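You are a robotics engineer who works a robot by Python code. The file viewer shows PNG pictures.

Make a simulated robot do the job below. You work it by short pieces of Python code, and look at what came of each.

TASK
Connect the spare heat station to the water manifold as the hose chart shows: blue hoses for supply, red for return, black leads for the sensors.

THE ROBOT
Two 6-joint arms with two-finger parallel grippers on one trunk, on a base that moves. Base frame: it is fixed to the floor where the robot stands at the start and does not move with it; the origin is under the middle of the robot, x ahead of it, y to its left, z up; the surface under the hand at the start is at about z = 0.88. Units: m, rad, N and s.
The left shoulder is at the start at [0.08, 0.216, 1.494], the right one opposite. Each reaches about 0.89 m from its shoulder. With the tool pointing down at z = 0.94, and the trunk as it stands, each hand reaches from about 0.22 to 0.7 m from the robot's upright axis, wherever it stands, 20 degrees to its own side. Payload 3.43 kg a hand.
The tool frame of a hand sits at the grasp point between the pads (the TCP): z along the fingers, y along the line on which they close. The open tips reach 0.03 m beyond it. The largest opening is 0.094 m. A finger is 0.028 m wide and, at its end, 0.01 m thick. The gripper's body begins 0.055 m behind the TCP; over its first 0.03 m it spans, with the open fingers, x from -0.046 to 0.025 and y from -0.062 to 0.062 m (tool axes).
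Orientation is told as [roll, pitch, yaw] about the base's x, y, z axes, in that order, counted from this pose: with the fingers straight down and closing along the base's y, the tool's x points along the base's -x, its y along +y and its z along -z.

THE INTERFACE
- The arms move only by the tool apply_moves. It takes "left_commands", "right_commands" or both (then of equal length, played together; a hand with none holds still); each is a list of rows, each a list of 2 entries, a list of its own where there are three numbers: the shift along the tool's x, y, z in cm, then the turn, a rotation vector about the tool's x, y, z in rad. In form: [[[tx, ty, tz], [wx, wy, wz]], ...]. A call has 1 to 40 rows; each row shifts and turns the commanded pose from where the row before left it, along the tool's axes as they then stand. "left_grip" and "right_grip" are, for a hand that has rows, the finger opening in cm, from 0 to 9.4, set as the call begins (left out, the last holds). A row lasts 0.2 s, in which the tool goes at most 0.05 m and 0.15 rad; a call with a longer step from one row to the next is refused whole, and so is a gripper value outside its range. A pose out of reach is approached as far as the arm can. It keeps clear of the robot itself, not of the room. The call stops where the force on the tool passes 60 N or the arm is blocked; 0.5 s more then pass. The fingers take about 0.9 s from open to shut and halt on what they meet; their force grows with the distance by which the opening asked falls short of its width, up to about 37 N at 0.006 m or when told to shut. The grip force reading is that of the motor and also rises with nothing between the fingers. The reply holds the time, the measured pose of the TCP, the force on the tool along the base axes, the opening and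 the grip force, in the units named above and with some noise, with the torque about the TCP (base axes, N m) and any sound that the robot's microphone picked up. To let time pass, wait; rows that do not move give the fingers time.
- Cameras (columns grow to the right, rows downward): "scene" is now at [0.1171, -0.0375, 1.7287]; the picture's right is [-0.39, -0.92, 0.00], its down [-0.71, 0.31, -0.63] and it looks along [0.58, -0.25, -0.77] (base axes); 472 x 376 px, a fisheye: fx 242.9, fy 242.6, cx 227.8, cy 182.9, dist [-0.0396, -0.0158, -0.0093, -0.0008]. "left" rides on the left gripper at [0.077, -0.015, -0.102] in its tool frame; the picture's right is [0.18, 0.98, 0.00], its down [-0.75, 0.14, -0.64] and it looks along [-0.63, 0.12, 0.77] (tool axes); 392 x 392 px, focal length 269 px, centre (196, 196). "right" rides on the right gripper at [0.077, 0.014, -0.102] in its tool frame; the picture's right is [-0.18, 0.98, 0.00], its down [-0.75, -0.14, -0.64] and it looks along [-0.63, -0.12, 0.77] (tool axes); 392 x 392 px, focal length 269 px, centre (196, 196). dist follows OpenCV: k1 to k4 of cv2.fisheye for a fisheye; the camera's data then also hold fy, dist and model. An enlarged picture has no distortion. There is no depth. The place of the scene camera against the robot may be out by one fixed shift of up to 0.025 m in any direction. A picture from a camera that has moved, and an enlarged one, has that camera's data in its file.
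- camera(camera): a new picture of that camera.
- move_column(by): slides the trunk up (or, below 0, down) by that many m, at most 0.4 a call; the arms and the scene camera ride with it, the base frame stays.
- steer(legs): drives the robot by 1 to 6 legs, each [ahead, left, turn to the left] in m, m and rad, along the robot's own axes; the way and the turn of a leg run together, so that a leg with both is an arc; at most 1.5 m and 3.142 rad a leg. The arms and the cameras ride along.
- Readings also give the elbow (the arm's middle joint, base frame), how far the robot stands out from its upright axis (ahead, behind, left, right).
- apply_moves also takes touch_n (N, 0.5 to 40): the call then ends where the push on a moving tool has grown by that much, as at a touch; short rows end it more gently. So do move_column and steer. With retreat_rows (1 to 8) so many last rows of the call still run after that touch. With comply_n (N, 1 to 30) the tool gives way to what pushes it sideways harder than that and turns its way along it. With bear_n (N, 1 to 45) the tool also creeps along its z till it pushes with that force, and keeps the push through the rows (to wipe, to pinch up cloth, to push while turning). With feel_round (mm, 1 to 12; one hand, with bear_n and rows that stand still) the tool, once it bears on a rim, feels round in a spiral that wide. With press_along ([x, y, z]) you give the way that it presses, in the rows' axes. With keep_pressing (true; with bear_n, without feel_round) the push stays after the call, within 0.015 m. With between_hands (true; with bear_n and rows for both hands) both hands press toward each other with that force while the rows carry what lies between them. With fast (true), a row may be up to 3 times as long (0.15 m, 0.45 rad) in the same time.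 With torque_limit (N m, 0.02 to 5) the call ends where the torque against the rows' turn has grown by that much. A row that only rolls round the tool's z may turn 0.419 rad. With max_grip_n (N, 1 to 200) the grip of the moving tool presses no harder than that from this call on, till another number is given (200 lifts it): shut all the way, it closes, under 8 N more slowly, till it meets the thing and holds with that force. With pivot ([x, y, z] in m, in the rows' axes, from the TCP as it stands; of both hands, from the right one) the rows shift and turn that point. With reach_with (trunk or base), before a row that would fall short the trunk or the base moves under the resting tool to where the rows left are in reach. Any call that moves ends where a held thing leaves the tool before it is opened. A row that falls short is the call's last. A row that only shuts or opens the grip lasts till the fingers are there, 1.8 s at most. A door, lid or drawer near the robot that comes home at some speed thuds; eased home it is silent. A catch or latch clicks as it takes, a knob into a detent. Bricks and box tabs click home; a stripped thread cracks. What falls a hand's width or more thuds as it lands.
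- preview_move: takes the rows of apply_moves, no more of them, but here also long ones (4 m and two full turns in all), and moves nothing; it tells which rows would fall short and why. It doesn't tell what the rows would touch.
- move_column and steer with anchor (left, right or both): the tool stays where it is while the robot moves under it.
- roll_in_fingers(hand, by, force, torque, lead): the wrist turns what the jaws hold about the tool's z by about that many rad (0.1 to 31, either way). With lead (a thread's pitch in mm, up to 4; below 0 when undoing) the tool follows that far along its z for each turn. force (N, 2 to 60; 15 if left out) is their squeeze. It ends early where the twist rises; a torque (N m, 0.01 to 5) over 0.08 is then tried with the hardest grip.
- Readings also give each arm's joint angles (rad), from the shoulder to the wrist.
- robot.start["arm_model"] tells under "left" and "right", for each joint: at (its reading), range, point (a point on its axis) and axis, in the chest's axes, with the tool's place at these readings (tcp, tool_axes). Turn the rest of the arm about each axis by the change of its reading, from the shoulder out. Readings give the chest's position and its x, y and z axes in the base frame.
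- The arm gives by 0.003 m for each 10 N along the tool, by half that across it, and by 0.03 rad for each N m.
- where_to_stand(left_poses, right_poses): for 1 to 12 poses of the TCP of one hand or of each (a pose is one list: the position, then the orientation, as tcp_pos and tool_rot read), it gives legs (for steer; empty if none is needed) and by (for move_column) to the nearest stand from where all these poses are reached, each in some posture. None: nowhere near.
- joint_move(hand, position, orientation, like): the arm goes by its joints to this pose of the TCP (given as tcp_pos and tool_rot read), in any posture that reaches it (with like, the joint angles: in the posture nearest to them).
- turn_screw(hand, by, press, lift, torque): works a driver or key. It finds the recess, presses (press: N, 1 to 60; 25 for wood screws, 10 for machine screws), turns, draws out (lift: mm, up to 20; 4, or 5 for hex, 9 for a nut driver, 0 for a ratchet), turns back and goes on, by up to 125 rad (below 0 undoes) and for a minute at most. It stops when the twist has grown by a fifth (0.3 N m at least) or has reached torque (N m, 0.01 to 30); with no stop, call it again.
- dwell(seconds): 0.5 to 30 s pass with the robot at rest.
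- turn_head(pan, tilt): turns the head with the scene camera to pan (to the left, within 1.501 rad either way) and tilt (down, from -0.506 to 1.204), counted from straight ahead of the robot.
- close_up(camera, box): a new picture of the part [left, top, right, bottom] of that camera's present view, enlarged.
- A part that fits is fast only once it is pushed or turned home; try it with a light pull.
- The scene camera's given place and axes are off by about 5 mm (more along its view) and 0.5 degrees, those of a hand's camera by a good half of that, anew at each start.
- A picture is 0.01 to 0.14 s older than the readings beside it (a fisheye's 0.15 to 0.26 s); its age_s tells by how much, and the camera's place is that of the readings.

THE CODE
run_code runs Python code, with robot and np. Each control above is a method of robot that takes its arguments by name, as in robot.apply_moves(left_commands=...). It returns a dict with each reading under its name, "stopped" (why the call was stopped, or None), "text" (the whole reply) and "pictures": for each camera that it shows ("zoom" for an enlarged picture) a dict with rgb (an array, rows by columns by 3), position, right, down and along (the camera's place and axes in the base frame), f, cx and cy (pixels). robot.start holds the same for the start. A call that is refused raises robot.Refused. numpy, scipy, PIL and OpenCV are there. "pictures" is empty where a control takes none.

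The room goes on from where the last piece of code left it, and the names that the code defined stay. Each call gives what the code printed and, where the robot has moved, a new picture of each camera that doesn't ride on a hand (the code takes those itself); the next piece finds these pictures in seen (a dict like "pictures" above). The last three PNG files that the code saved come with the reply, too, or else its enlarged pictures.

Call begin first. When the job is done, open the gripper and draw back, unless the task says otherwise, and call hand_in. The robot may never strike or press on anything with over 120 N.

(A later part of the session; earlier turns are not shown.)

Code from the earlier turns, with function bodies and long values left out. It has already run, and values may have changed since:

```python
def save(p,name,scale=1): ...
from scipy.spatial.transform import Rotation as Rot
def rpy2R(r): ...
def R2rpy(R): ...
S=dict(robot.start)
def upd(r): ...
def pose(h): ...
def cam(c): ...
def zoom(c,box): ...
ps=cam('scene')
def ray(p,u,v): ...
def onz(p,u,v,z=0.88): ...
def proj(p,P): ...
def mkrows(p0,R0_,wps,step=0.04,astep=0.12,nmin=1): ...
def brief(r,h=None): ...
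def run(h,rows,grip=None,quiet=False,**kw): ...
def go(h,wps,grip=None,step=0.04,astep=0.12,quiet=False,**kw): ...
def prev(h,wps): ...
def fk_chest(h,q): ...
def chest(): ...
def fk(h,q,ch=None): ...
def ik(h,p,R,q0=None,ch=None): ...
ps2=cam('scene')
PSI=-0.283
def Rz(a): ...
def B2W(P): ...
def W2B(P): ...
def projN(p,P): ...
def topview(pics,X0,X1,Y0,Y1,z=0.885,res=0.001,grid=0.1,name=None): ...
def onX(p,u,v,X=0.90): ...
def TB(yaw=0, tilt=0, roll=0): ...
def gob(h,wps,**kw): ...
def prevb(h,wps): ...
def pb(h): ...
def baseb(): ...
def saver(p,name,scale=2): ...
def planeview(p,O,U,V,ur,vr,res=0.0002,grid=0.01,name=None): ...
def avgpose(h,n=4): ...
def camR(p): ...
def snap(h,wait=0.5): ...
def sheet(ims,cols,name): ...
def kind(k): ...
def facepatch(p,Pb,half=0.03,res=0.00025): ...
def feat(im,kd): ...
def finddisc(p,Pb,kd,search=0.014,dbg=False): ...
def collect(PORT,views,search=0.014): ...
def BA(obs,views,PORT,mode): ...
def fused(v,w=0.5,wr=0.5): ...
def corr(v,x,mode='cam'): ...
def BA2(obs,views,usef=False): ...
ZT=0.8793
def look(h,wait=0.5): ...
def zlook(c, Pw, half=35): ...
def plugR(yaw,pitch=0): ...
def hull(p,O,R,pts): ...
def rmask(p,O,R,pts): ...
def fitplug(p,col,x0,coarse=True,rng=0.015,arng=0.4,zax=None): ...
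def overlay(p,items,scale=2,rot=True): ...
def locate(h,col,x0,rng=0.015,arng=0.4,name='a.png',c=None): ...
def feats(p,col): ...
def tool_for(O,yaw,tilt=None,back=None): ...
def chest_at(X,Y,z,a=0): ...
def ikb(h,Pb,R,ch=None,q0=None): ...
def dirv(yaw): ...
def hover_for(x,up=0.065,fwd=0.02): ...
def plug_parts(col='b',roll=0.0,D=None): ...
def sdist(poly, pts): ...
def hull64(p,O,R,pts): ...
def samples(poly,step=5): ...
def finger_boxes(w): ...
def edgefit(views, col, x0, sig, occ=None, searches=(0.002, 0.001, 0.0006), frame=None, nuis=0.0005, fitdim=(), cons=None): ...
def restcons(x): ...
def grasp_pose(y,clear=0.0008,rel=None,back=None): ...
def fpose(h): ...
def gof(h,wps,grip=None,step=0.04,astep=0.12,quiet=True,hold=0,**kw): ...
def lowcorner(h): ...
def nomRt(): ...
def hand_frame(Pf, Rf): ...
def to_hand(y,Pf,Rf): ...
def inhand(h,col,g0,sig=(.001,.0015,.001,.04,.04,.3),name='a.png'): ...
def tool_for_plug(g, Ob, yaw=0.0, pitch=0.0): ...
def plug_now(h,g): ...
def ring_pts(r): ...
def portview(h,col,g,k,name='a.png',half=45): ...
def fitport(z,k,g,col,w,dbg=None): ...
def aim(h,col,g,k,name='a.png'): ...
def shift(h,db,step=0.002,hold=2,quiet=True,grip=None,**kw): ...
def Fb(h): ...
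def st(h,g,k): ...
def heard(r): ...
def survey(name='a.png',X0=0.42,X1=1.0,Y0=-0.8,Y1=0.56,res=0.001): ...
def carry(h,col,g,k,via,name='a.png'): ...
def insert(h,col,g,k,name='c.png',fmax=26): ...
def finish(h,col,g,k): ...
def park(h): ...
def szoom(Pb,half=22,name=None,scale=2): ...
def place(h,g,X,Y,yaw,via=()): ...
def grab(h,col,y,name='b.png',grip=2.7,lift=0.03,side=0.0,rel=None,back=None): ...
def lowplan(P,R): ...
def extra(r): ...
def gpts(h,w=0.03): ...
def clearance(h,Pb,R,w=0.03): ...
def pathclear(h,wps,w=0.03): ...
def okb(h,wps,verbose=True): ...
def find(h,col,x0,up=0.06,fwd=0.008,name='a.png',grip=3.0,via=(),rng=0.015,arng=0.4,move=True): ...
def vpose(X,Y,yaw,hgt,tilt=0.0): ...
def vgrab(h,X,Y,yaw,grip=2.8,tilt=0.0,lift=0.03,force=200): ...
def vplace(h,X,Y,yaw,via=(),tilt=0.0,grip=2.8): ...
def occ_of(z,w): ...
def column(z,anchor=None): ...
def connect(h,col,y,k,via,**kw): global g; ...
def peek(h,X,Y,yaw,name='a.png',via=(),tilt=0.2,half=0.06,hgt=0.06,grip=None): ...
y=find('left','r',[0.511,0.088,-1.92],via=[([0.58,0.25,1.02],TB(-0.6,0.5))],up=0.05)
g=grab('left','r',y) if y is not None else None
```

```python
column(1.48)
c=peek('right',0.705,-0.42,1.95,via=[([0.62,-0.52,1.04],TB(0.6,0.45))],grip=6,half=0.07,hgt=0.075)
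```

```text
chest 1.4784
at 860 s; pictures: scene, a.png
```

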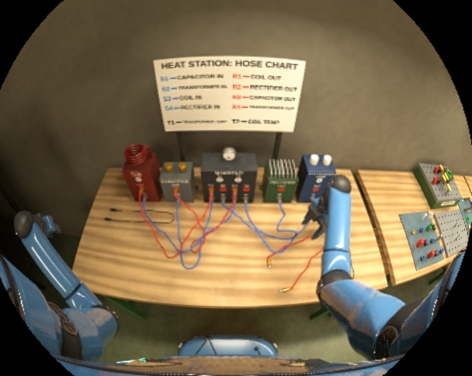

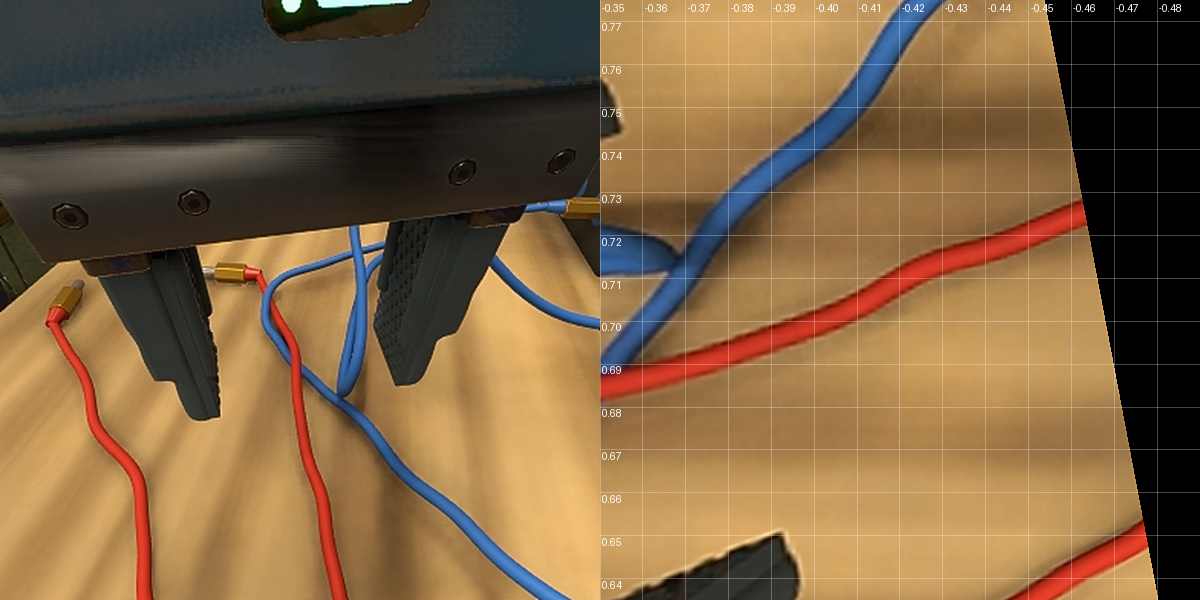

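```python
if vgrab('right',0.7145,-0.432,1.9,grip=2.2,force=15,lift=0.01,tilt=0.05):
    w=[vpose(0.725,-0.50,1.85,0.06,0.1),vpose(0.72,-0.56,1.7,0.12,0.2)]
    if okb('right',w):
        r=gof('right',w,step=0.005,astep=0.03,touch_n=4); print(r['stopped'],Fb('right'),S['right_width'])
    c=look('right'); saver(c,'a.png'); szoom([0.66,-0.40,0.9],50,'c.png')
```

```text
low 0.0016
w 0.0054 15.3
None [-0.0872  1.0161 -0.1   ] 0.0054
at 875 s; pictures: scene, a.png, c.png
```

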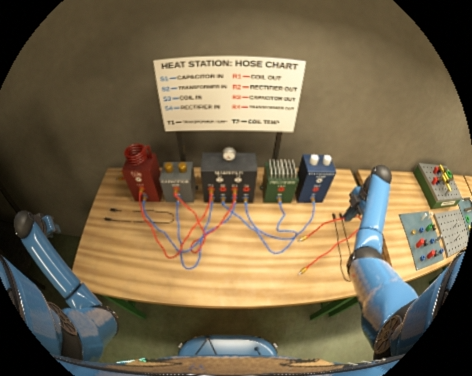

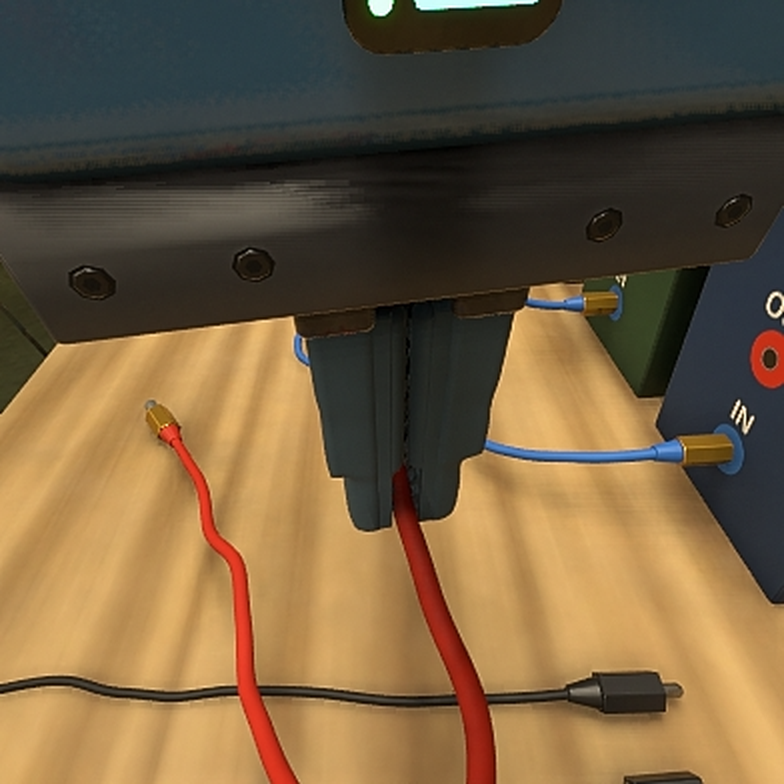

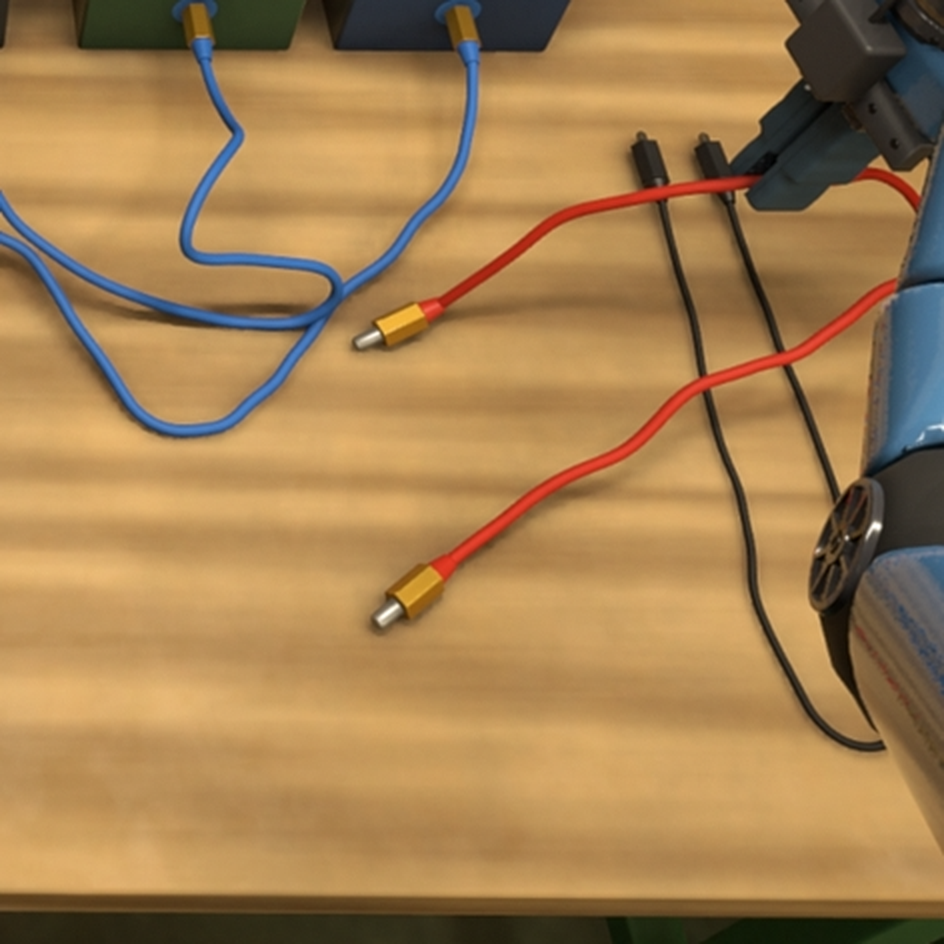

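```python
print(vplace('right',0.585,-0.585,1.35,via=[(0.64,-0.58,1.5,0.09)],tilt=0.1))
park('right'); survey('a.png',Y1=0.1,res=0.0008)
```

```text
True
at 885 s; pictures: scene, a.png
```

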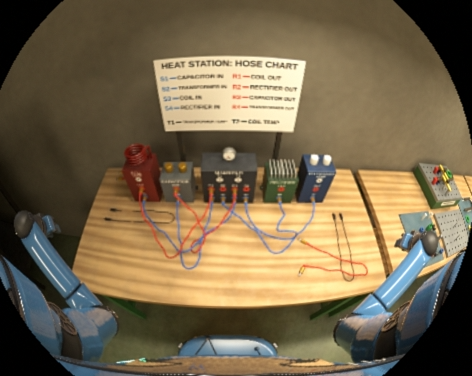

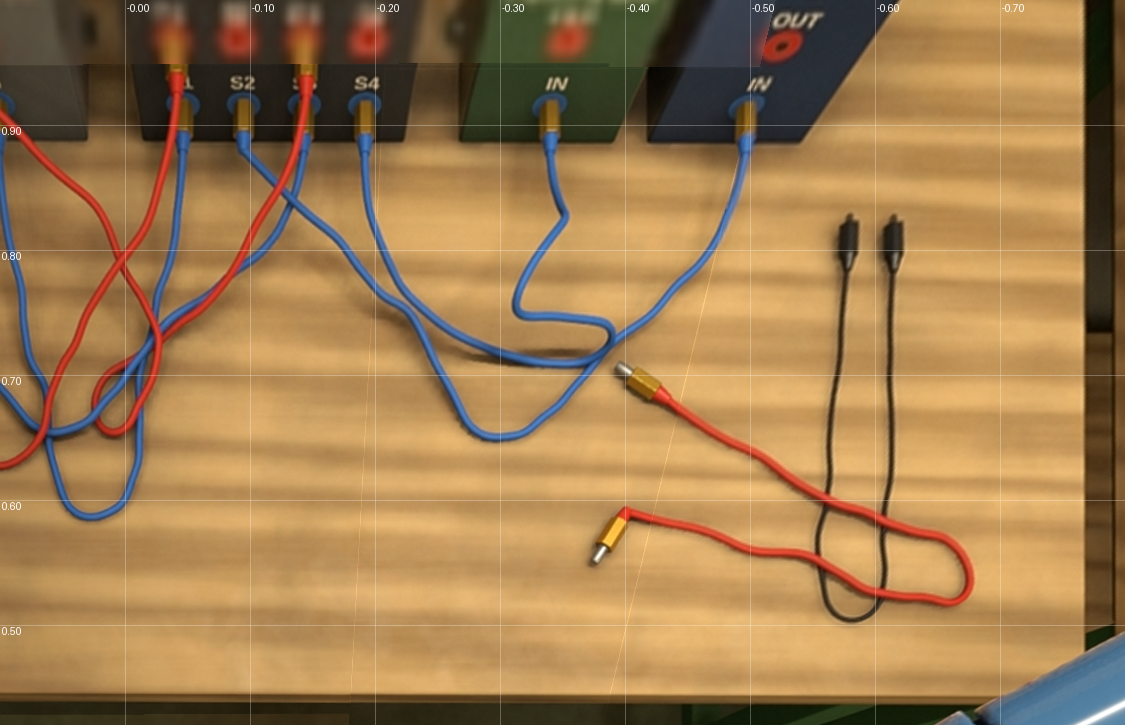

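```python
column(1.43)
y=find('right','r',[0.70,-0.405,0.98],via=[([0.62,-0.52,1.04],TB(0.5,0.45))],up=0.065,fwd=0.0)
if y is not None and connect('right','r',y,'tr_out',[([0.70,-0.44,0.97],0.6),([0.77,-0.475,0.99],0.15)]):
    park('right'); survey('a.png',Y1=0.1,res=0.0008)
```

```text
chest 1.4306
found [ 0.7038 -0.3999  0.8855  0.9722 -0.003  -0.    ] inl 0.91 n 129 q 0.62 0.81
low 0.0012 touch [-0.2 -1.   1.3]
before closing [ 0.0136  0.0003  0.0004 -0.0049  0.0063 -0.0004] inl 0.93
in hand [ 0.0147 -0.0011  0.0002  0.0027  0.0068  0.0467] 0.8421052631578947 57 w 0.0143
carried; F [-0.5  0.4  0.5] w 0.0143 None
g [ 0.0147 -0.0012  0.0002  0.0119  0.0118  0.0154] inl 0.92 | port off [0.     0.0001 0.0001] q 0.96 vis 0.27 | port-tip [ 0.0155 -0.001  -0.0005] yaw 0.011 pitch 0.010
g [ 0.0147 -0.0011  0.0003  0.0063  0.0234  0.0113] inl 0.83 | port off [ 0.      0.0004 -0.001 ] q 0.98 vis 0.20 | port-tip [ 0.0087  0.     -0.0014] yaw 0.005 pitch 0.023
   >> heard: snap
-14.2:0(0,-0) -13.6:1(0,1) -9.5:-0(1,-2) -9.4:2(-0,-2) -8.4:4(1,-1) -8.0:7(0,-2) -4.5:3(0,-2) -4.8:7(1,-2) -3.6:10(1,-1) -2.8:12(1,-1) 1.2:11(1,-2)
  O-port [ 1.1762 -0.1421 -0.6219] yaw 0.004 pitch 0.008 F [-10.9   0.7  -2.3] M [-0.    0.32  0.01] w 0.0143
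  O-port [ 1.2537 -0.2618  0.0137] yaw 0.005 pitch 0.026 F [ 3.4  1.  -1.4] M [-0.01 -0.02 -0.02] w 0.0143
pull test HELD
tr_out True
at 923 s; pictures: scene, b.png, c.png, a.png
```

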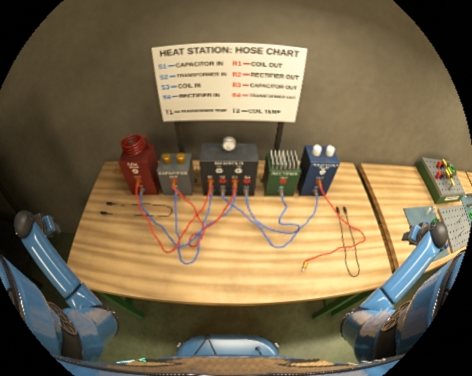

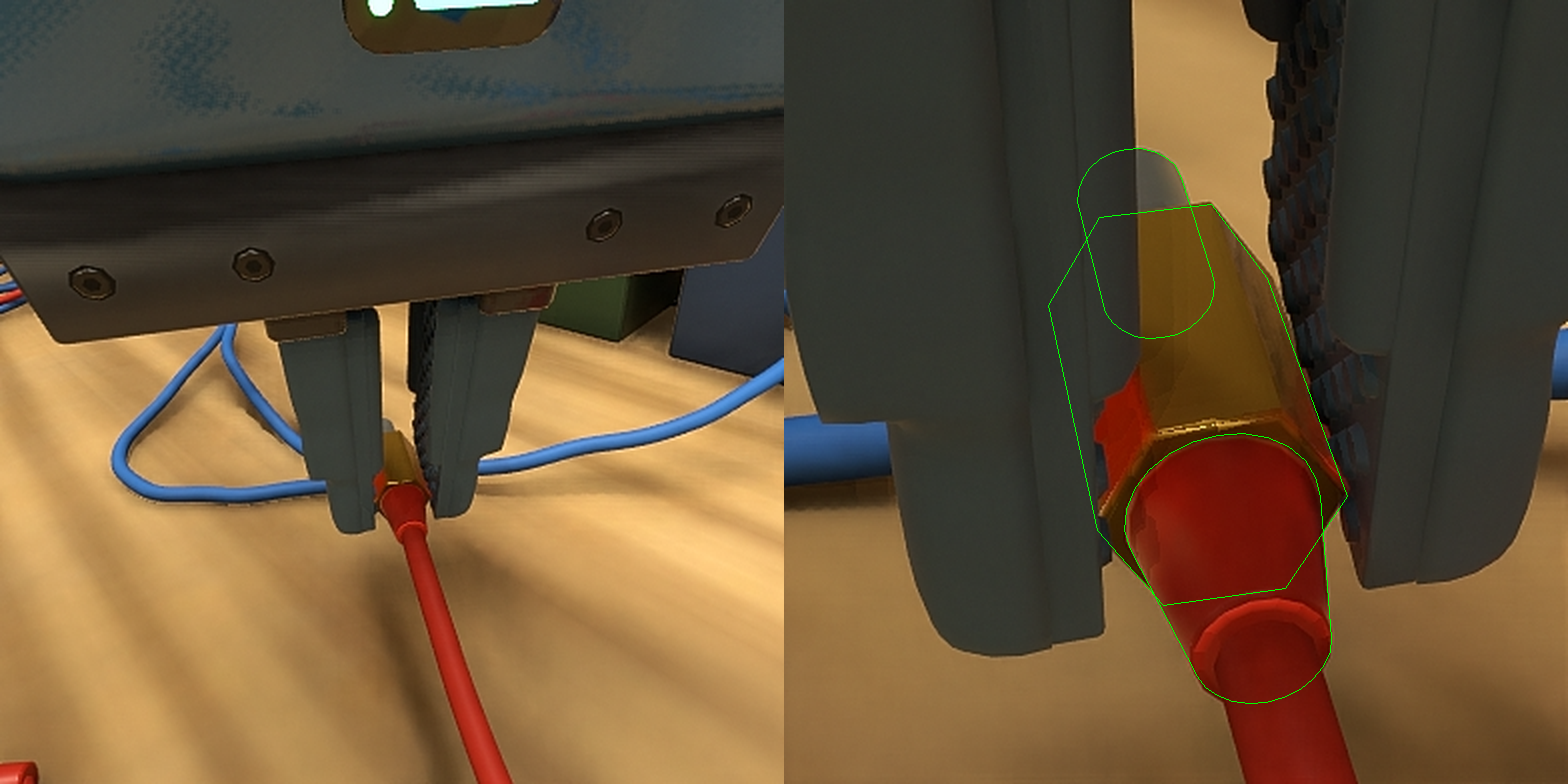

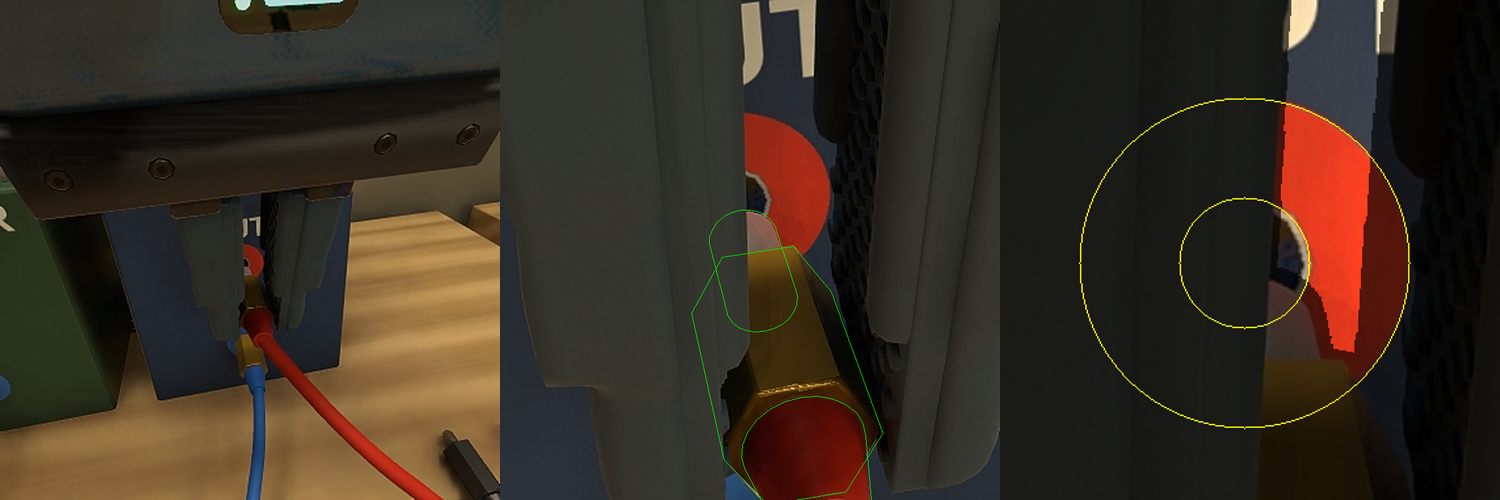

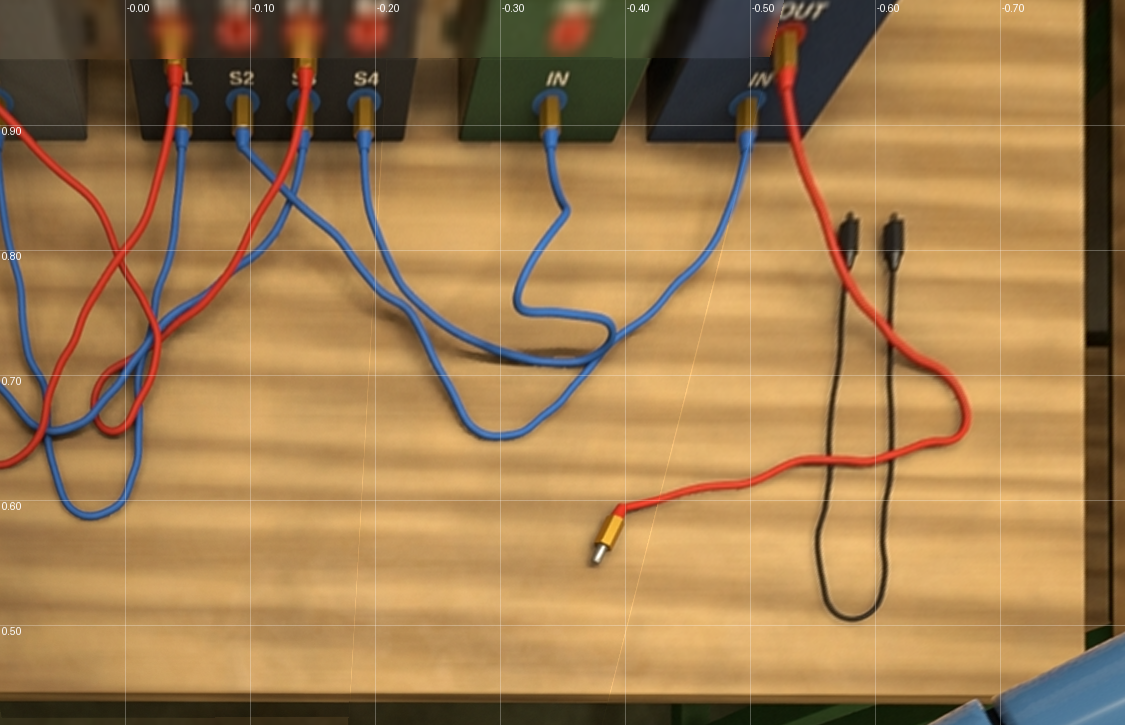

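```python
column(1.503)
x0=[0.561,-0.381,2.63]
w=[([0.58,-0.50,1.03],TB(1.0,0.4)),vpose(0.557,-0.379,2.6,0.055,0.22)]
if okb('right',w):
    gof('right',w,grip=3.0,hold=1)
    y=find('right','r',x0,move=False)
    g=grab('right','r',y,lift=0.025) if y is not None else None
```

```text
chest 1.5029
found [ 0.5645 -0.3776  0.8859  2.6902  0.0005 -0.0244] inl 0.99 n 153 q 0.71 0.86
low 0.0003 touch [-0.4 -0.6  0.4]
before closing [ 0.017   0.0005  0.0009  0.0015 -0.0053  0.0022] inl 0.87
in hand [ 0.0149 -0.0009  0.0003  0.0103  0.0183  0.0226] 0.896551724137931 58 w 0.0144
at 940 s; pictures: scene, a.png, b.png
```

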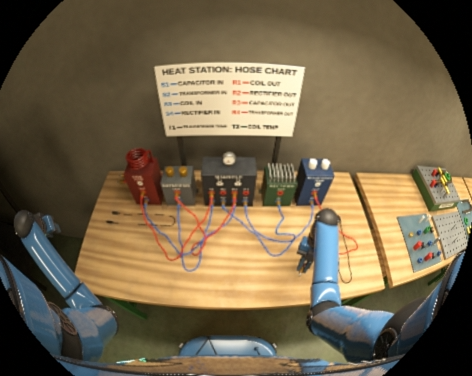

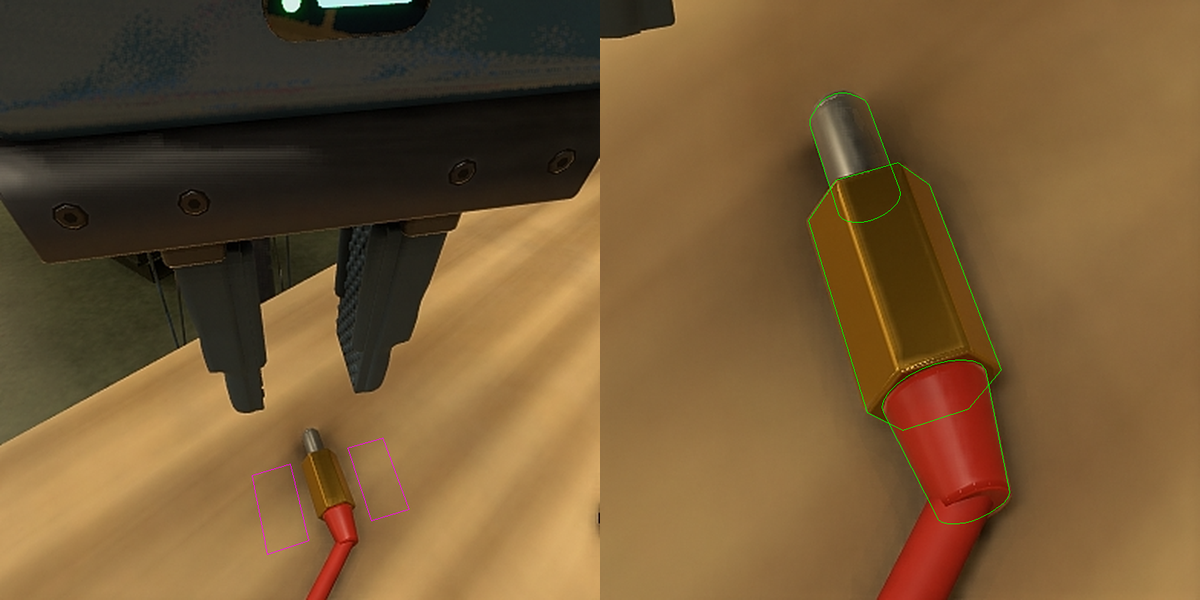

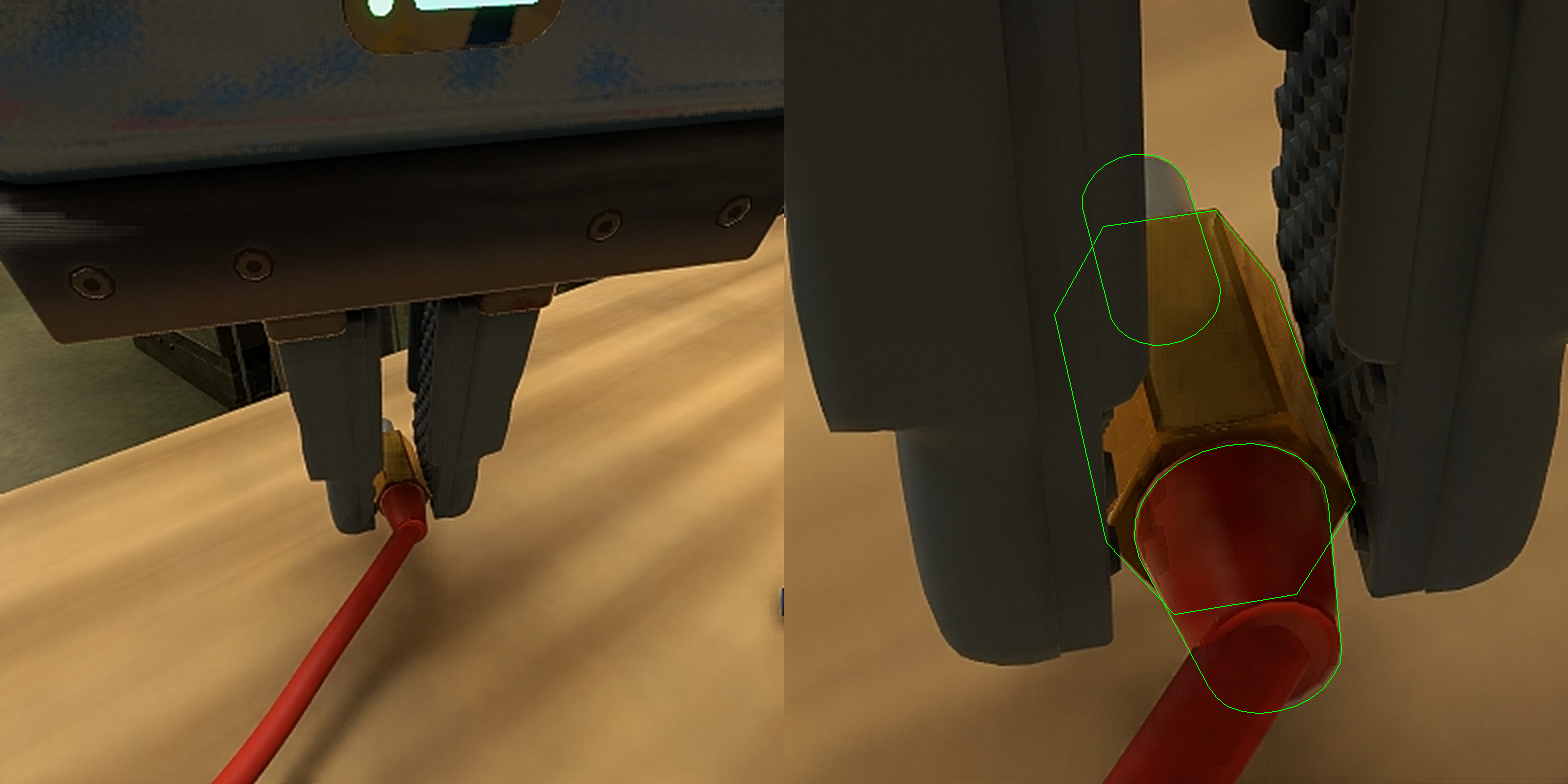

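```python
w=[tool_for_plug(g,*v) for v in [([0.57,-0.31,0.925],1.7,0.0),([0.60,-0.21,0.97],1.0,0.05),([0.68,-0.18,1.0],0.5,0.05)]]
if okb('right',w):
    gof('right',w,step=0.025,astep=0.1); column(1.42,'right')
    if carry('right','r',g,'R4',[([0.78,-0.187,1.0],0.1)]) is not None:
        ok=insert('right','r',g,'R4'); print(ok)
        if ok: gof('right',[([0.79,-0.22,1.10],TB(0,0.6))]); park('right'); survey('a.png')
```

```text
chest 1.4212
carried; F [-0.9  0.3 -0.2] w 0.0145 None
g [ 0.0149 -0.0008  0.0003  0.0108  0.0127  0.027 ] inl 0.84 | port off [0. 0. 0.] q 0.97 vis 0.30 | port-tip [0.0163 0.     0.001 ] yaw 0.004 pitch -0.007
g [ 0.0148 -0.0009  0.0003  0.0126  0.02    0.0156] inl 0.85 | port off [0.     0.0004 0.0007] q 0.97 vis 0.22 | port-tip [ 0.0074 -0.0004  0.0002] yaw 0.006 pitch -0.000
   >> heard: snap
-15.5:1(1,0) -13.8:-0(-0,-0) -12.0:0(0,-1) -9.8:0(-1,-3) -8.8:3(0,-2) -8.6:5(1,-1) -5.2:5(1,-2) -4.3:6(0,-3) -4.4:9(0,-1) -3.4:13(1,-0) -2.7:14(0,0) 0.1:12(1,-2)
  O-port [ 0.1222  0.1451 -0.4951] yaw 0.002 pitch -0.012 F [-12.2   1.2  -1.6] M [0.03 0.16 0.09] w 0.0145
  O-port [ 0.5426  0.228  -0.8662] yaw 0.000 pitch 0.002 F [ 3.1  1.  -3. ] M [ 0.02 -0.06  0.03] w 0.0144
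pull test HELD
True
at 974 s; pictures: scene, c.png, a.png
```

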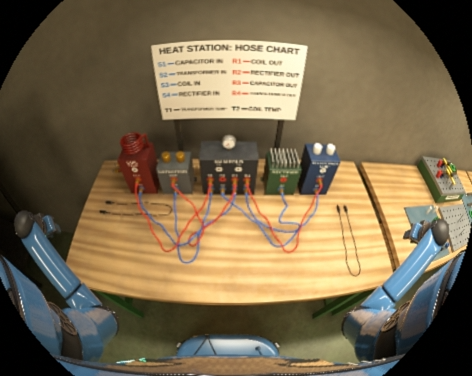

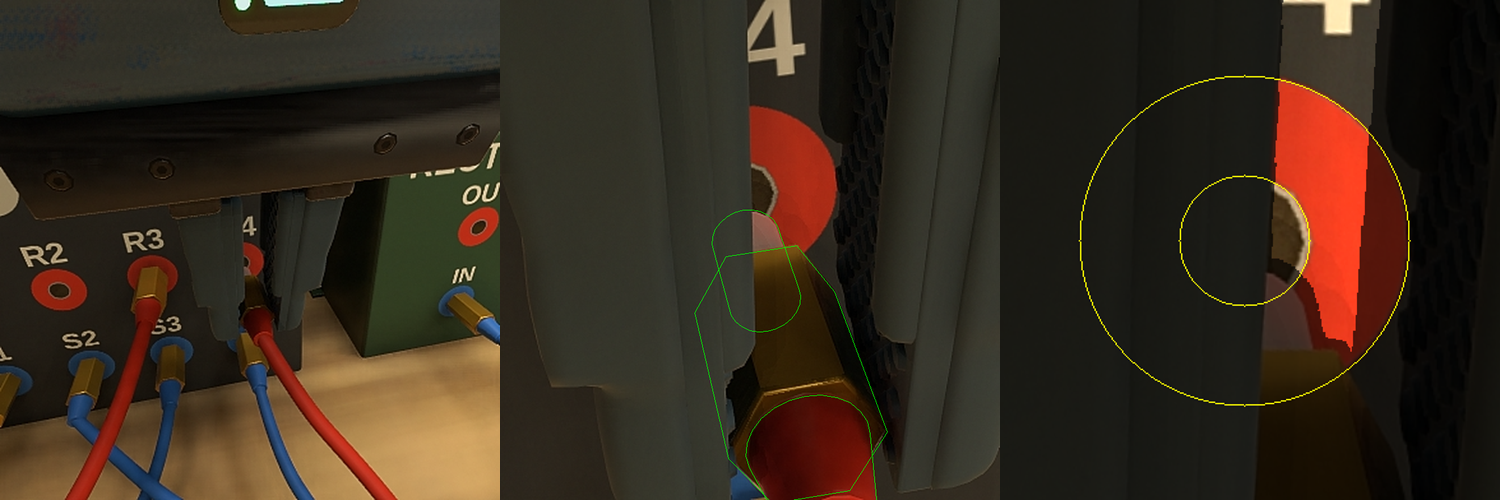

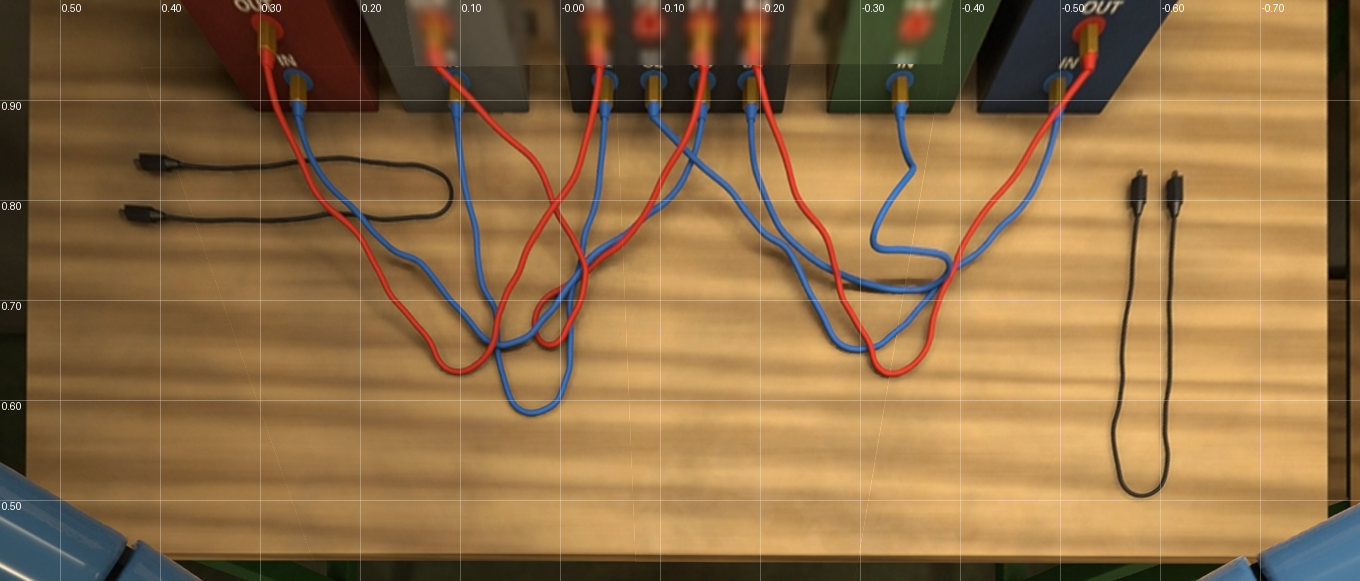

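```python
def vpose2(X,Y,yaw,hgt,tilt=0.0,lean=0.0):
    # lean: fingers slant toward bench +X by this angle
    R=Rz(PSI)@Rot.from_euler('y',-lean).as_matrix()@Rz(-PSI)@TB(yaw,tilt); T=np.array([X,Y,ZT+hgt+0.014*abs(np.sin(tilt))+0.02*abs(np.sin(lean))])
    return T-0.03*W2B(R[:,2]),R
for X,Y,z in ((0.24,0.07,1.30),(0.26,0.08,1.30),(0.27,0.08,1.33),(0.27,0.08,1.27)):
    ch=chest_at(X,Y,z)
    for yaw,lean in ((-1.57,0.1),(-1.2,0.1),(-1.57,0.15)):
        P,R=vpose2(1.03,0.415,yaw,0,0,lean); q,e,m=ikb('left',P,R,ch); pts=fk('left',q,ch)[2]
        print(X,Y,z,yaw,lean,q.round(2),round(e,4),round(m,2),'elbow',W2B(pts[3]).round(2),'clr',round(clearance('left',P,R),3))
print(S['right_elbow'],W2B(S['right_elbow']),S['stands out'])
```

```text
0.24 0.07 1.3 -1.57 0.1 [ 0.19  1.2   0.    0.22  0.02 -1.22 -1.76] 0.0284 0.18 elbow [0.66 0.35 1.2 ] clr 0.068
0.24 0.07 1.3 -1.2 0.1 [ 0.19  1.2   0.    0.22  0.02 -1.22 -1.39] 0.0284 0.18 elbow [0.66 0.35 1.2 ] clr 0.061
0.24 0.07 1.3 -1.57 0.15 [ 0.19  1.2   0.    0.22  0.03 -1.2  -1.77] 0.0206 0.18 elbow [0.66 0.35 1.2 ] clr 0.068
0.26 0.08 1.3 -1.57 0.1 [ 0.18  1.2   0.    0.22  0.02 -1.27 -1.75] 0.0132 0.18 elbow [0.69 0.36 1.2 ] clr 0.068
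0.26 0.08 1.3 -1.2 0.1 [ 0.18  1.2   0.    0.22  0.02 -1.27 -1.38] 0.0132 0.18 elbow [0.69 0.36 1.2 ] clr 0.061
0.26 0.08 1.3 -1.57 0.15 [ 0.18  1.19  0.    0.22  0.03 -1.25 -1.76] 0.0053 0.18 elbow [0.68 0.36 1.2 ] clr 0.068
0.27 0.08 1.33 -1.57 0.1 [ 0.18  1.15  0.    0.22  0.02 -1.23 -1.75] 0.0127 0.18 elbow [0.69 0.36 1.22] clr 0.068
0.27 0.08 1.33 -1.2 0.1 [ 0.18  1.15  0.    0.22  0.02 -1.23 -1.38] 0.0127 0.18 elbow [0.69 0.36 1.22] clr 0.061
0.27 0.08 1.33 -1.57 0.15 [ 0.18  1.15  0.    0.22  0.03 -1.2  -1.76] 0.0049 0.18 elbow [0.69 0.36 1.22] clr 0.068
0.27 0.08 1.27 -1.57 0.1 [ 0.18  1.24  0.    0.22  0.02 -1.36 -1.75] 0.001 0.18 elbow [0.7  0.36 1.19] clr 0.068
0.27 0.08 1.27 -1.2 0.1 [ 0.18  1.24  0.    0.22  0.02 -1.36 -1.38] 0.001 0.18 elbow [0.7  0.36 1.19] clr 0.061
0.27 0.08 1.27 -1.57 0.15 [ 0.18  1.08  0.    0.56  0.03 -1.49 -1.75] 0.0 0.52 elbow [0.68 0.36 1.13] clr 0.068
[0.1698, -0.5112, 1.0833] [ 0.3058 -0.4435  1.0833] [0.445, 0.384, 0.622, 0.65]
at 974 s; pictures: none, as the robot has not moved
```

```python
for n,uv in dict(slab1=(220,668),slab2=(130,655),frame1=(108,493),frame2=(98,577)).items(): print(n,W2B(onz(ps,uv[0]/2,uv[1]/2,0.0)))
print('base half width',W2B(onz(ps2,357/2,700/2,0.3)),W2B(onz(ps2,553/2,700/2,0.3)))
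for X,Y,z,a in ((0.19,0.17,1.35,-0.5),(0.20,0.17,1.33,-0.55),(0.20,0.15,1.36,-0.6)):
    ch=chest_at(X,Y,z,a)
    for XX,yaw,lean in ((1.03,-1.57,0.1),(1.03,-1.57,0.05),(1.052,-1.57,0.1)):
        P,R=vpose2(XX,0.415,yaw,0,0,lean); q,e,m=ikb('left',P,R,ch); pts=fk('left',q,ch)[2]
        print(X,Y,z,a,XX,lean,q.round(2),round(e,4),round(m,2),'elbow',W2B(pts[3]).round(2))
gof('left',[([0.62,0.25,1.08],TB(0.1,0.6))])
upd(robot.turn_head(pan=0.55,tilt=0.9)); p1=cam('scene'); save(p1,'a.png',2); upd(robot.turn_head(pan=0.0,tilt=0.85))
```

```text
slab1 [0.2034 0.862  0.    ]
slab2 [0.1778 1.326  0.    ]
frame1 [ 0.957   1.5497 -0.    ]
frame2 [0.5206 1.5436 0.    ]
base half width [0.129  0.2775 0.3   ] [ 0.1291 -0.2742  0.3   ]
0.19 0.17 1.35 -0.5 1.03 0.1 [ 0.64  1.12  0.    0.22  0.02 -1.22 -1.72] 0.0053 0.18 elbow [0.7  0.37 1.23]
0.19 0.17 1.35 -0.5 1.03 0.05 [ 0.64  1.12  0.    0.22  0.01 -1.25 -1.71] 0.0132 0.18 elbow [0.7  0.37 1.23]
0.19 0.17 1.35 -0.5 1.052 0.1 [ 0.64  1.12  0.    0.22  0.01 -1.17 -1.71] 0.0204 0.18 elbow [0.7  0.37 1.23]
0.2 0.17 1.33 -0.55 1.03 0.1 [ 0.71  0.95  0.    0.63  0.02 -1.48 -1.73] 0.0 0.53 elbow [0.69 0.36 1.15]
0.2 0.17 1.33 -0.55 1.03 0.05 [ 0.71  1.05  0.    0.42  0.01 -1.42 -1.73] 0.0 0.38 elbow [0.71 0.37 1.18]
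0.2 0.17 1.33 -0.55 1.052 0.1 [ 0.71  1.15  0.    0.22  0.02 -1.25 -1.73] 0.0046 0.18 elbow [0.72 0.37 1.22]
0.2 0.15 1.36 -0.6 1.03 0.1 [ 0.81  0.98  0.    0.47  0.02 -1.35 -1.78] 0.0 0.44 elbow [0.7  0.35 1.19]
0.2 0.15 1.36 -0.6 1.03 0.05 [ 0.81  1.1   0.    0.22  0.01 -1.26 -1.78] 0.0039 0.18 elbow [0.72 0.35 1.23]
0.2 0.15 1.36 -0.6 1.052 0.1 [ 0.8   1.11  0.    0.22  0.02 -1.19 -1.78] 0.0109 0.18 elbow [0.72 0.35 1.23]
at 978 s; pictures: scene, a.png
```

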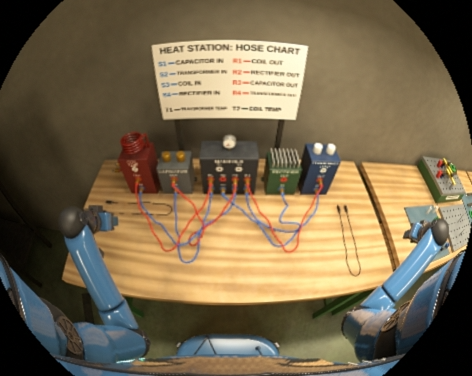

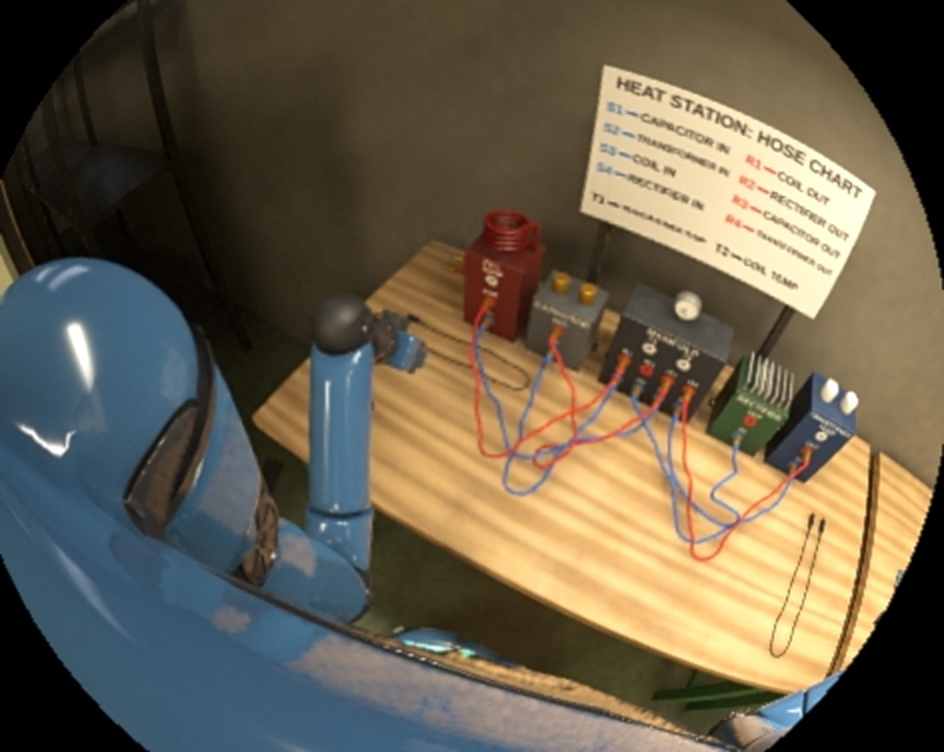

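```python
US=[]
for w in ([([0.36,-0.78,1.04],TB(-0.3,0.35))],[([0.33,-0.80,0.99],TB(0.7,0.2))]):
    if okb('right',w):
        gof('right',w,grip=9.0,hold=1); US.append(look('right'))
sheet([overlay(c,[],2) for c in US],2,'a.png')
```

```text
PREVIEW right hand would fall short: row 2, 3, 4, 5 (row 2: joint 5 at its end (1 is at the shoulder); short by 0.005 m and 0.105 rad; the last pose is in reach with the trunk moved by 0.05 m; with reach_with the robot looks for a place from which the rows are in reach)
at 980 s; pictures: scene, a.png
```

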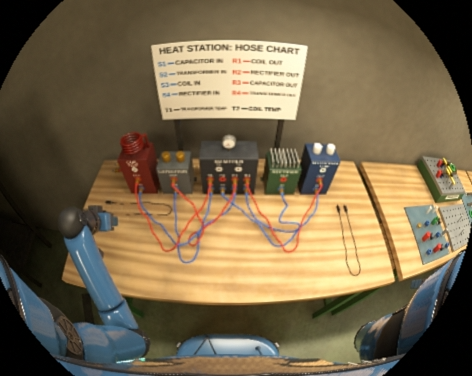

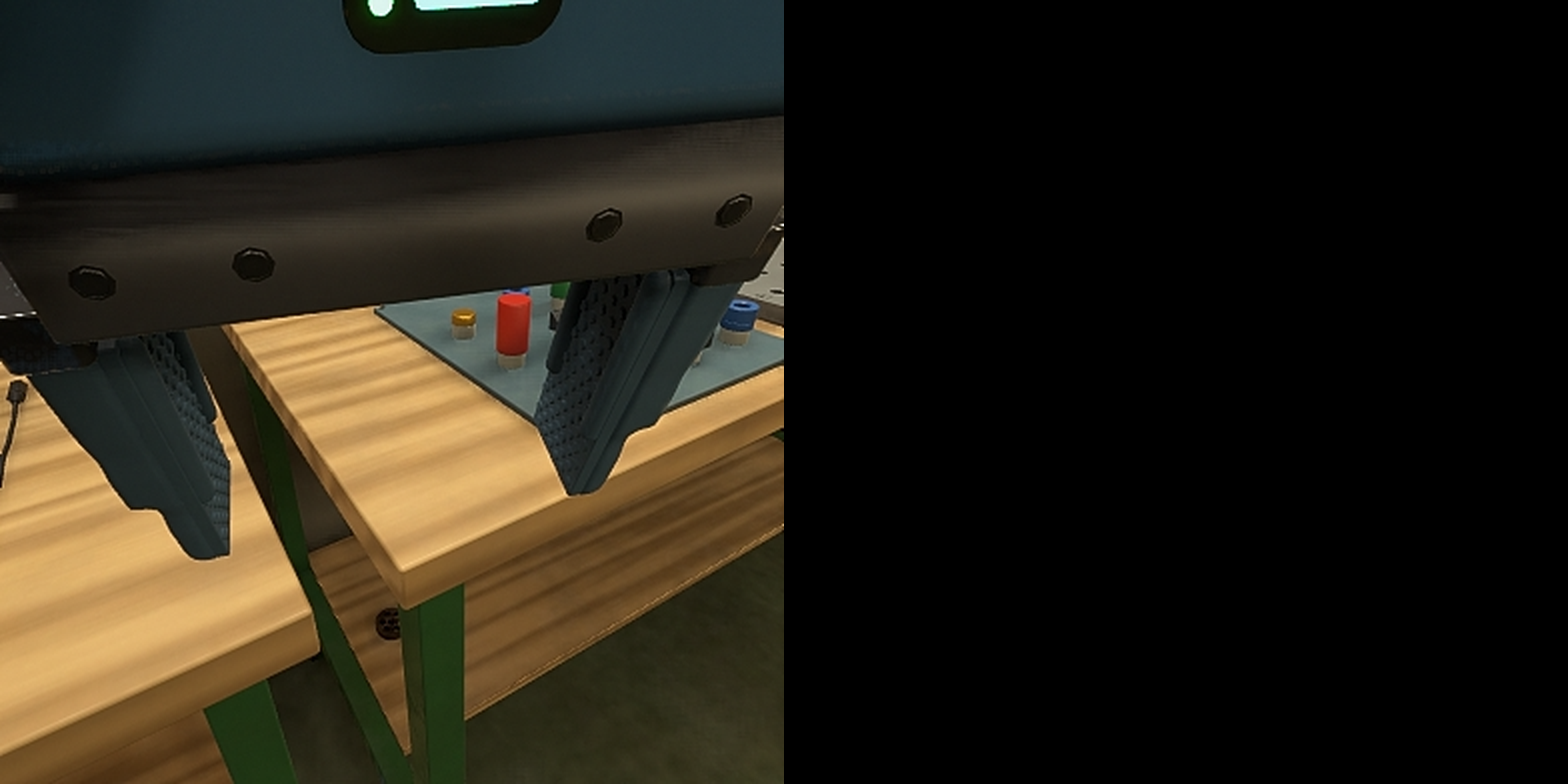

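```python
c=US[0]
for z in (0.15,0.2,0.25,0.3,0.35):
    print(z,W2B(onz(c,392-600/2,392-640/2,z)).round(3),W2B(onz(c,392-740/2,392-555/2,z)).round(3),W2B(onz(ps2,240,545/2,z)).round(3))
```

```text
0.15 [ 0.697 -1.336  0.15 ] [ 0.698 -1.754  0.15 ] [ 0.7   -0.083  0.15 ]
0.2 [ 0.674 -1.305  0.2  ] [ 0.675 -1.701  0.2  ] [ 0.682 -0.081  0.2  ]
0.25 [ 0.651 -1.274  0.25 ] [ 0.652 -1.647  0.25 ] [ 0.664 -0.078  0.25 ]
0.3 [ 0.629 -1.242  0.3  ] [ 0.63  -1.594  0.3  ] [ 0.645 -0.076  0.3  ]
0.35 [ 0.606 -1.211  0.35 ] [ 0.607 -1.541  0.35 ] [ 0.627 -0.073  0.35 ]
at 980 s; pictures: none, as the robot has not moved
```

```python
def drive_to(X,Y,a,**kw):
    b=baseb(); d=Rz(-b[2])@np.array([X-b[0],Y-b[1],0]); r=upd(robot.steer(legs=[[float(d[0]),float(d[1]),float(a-b[2])]],**kw)); extra(r); print('base',baseb(),r['stopped'])
w=[([0.58,0.37,1.10],TB(0.55,0.6))]
if okb('left',w): gof('left',w)
w=[([0.42,-0.72,1.12],TB(-0.7,0.7))]
if okb('right',w): gof('right',w)
b=baseb(); drive_to(0.15,0.16,b[2]); b=baseb(); drive_to(b[0],b[1],-0.55); b=baseb(); drive_to(0.20,0.16,b[2])
print(pb('left'),pb('right'))
upd(robot.turn_head(pan=0.6,tilt=0.8)); column(1.34); print(pb('left'),pb('right'),W2B(S['left_elbow']),W2B(S['right_elbow']))
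```

```text
base [0.1553 0.1642 0.002 ] None
base [ 0.1501  0.1553 -0.552 ] None
base [ 0.203   0.1614 -0.55  ] None
[0.8228 0.3556 1.0978] [ 0.1144 -0.49    1.1193]
chest 1.3406
[0.8196 0.3555 1.0191] [ 0.1112 -0.4906  1.0381] [0.4557 0.3164 0.9849] [ 0.1392 -0.1367  0.9861]
at 992 s; pictures: scene
```

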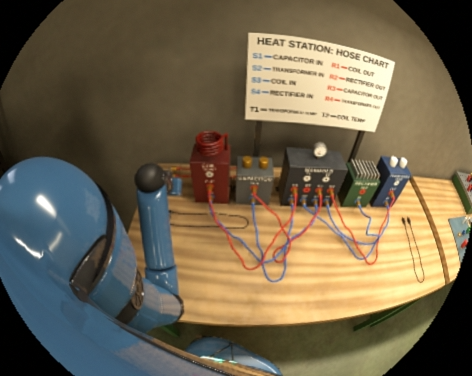

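```python
w=[([0.92,0.42,1.01],TB(0.0,0.5)),([1.0,0.42,0.99],TB(0.0,0.3))]
if okb('left',w):
    gof('left',w,grip=8.0,hold=1); c=look('left'); saver(c,'a.png')
    topview([c],0.96,1.16,0.26,0.50,z=ZT+0.007,res=0.0003,grid=0.02,name='b.png')
```

```text
at 995 s; pictures: scene, a.png, b.png
```

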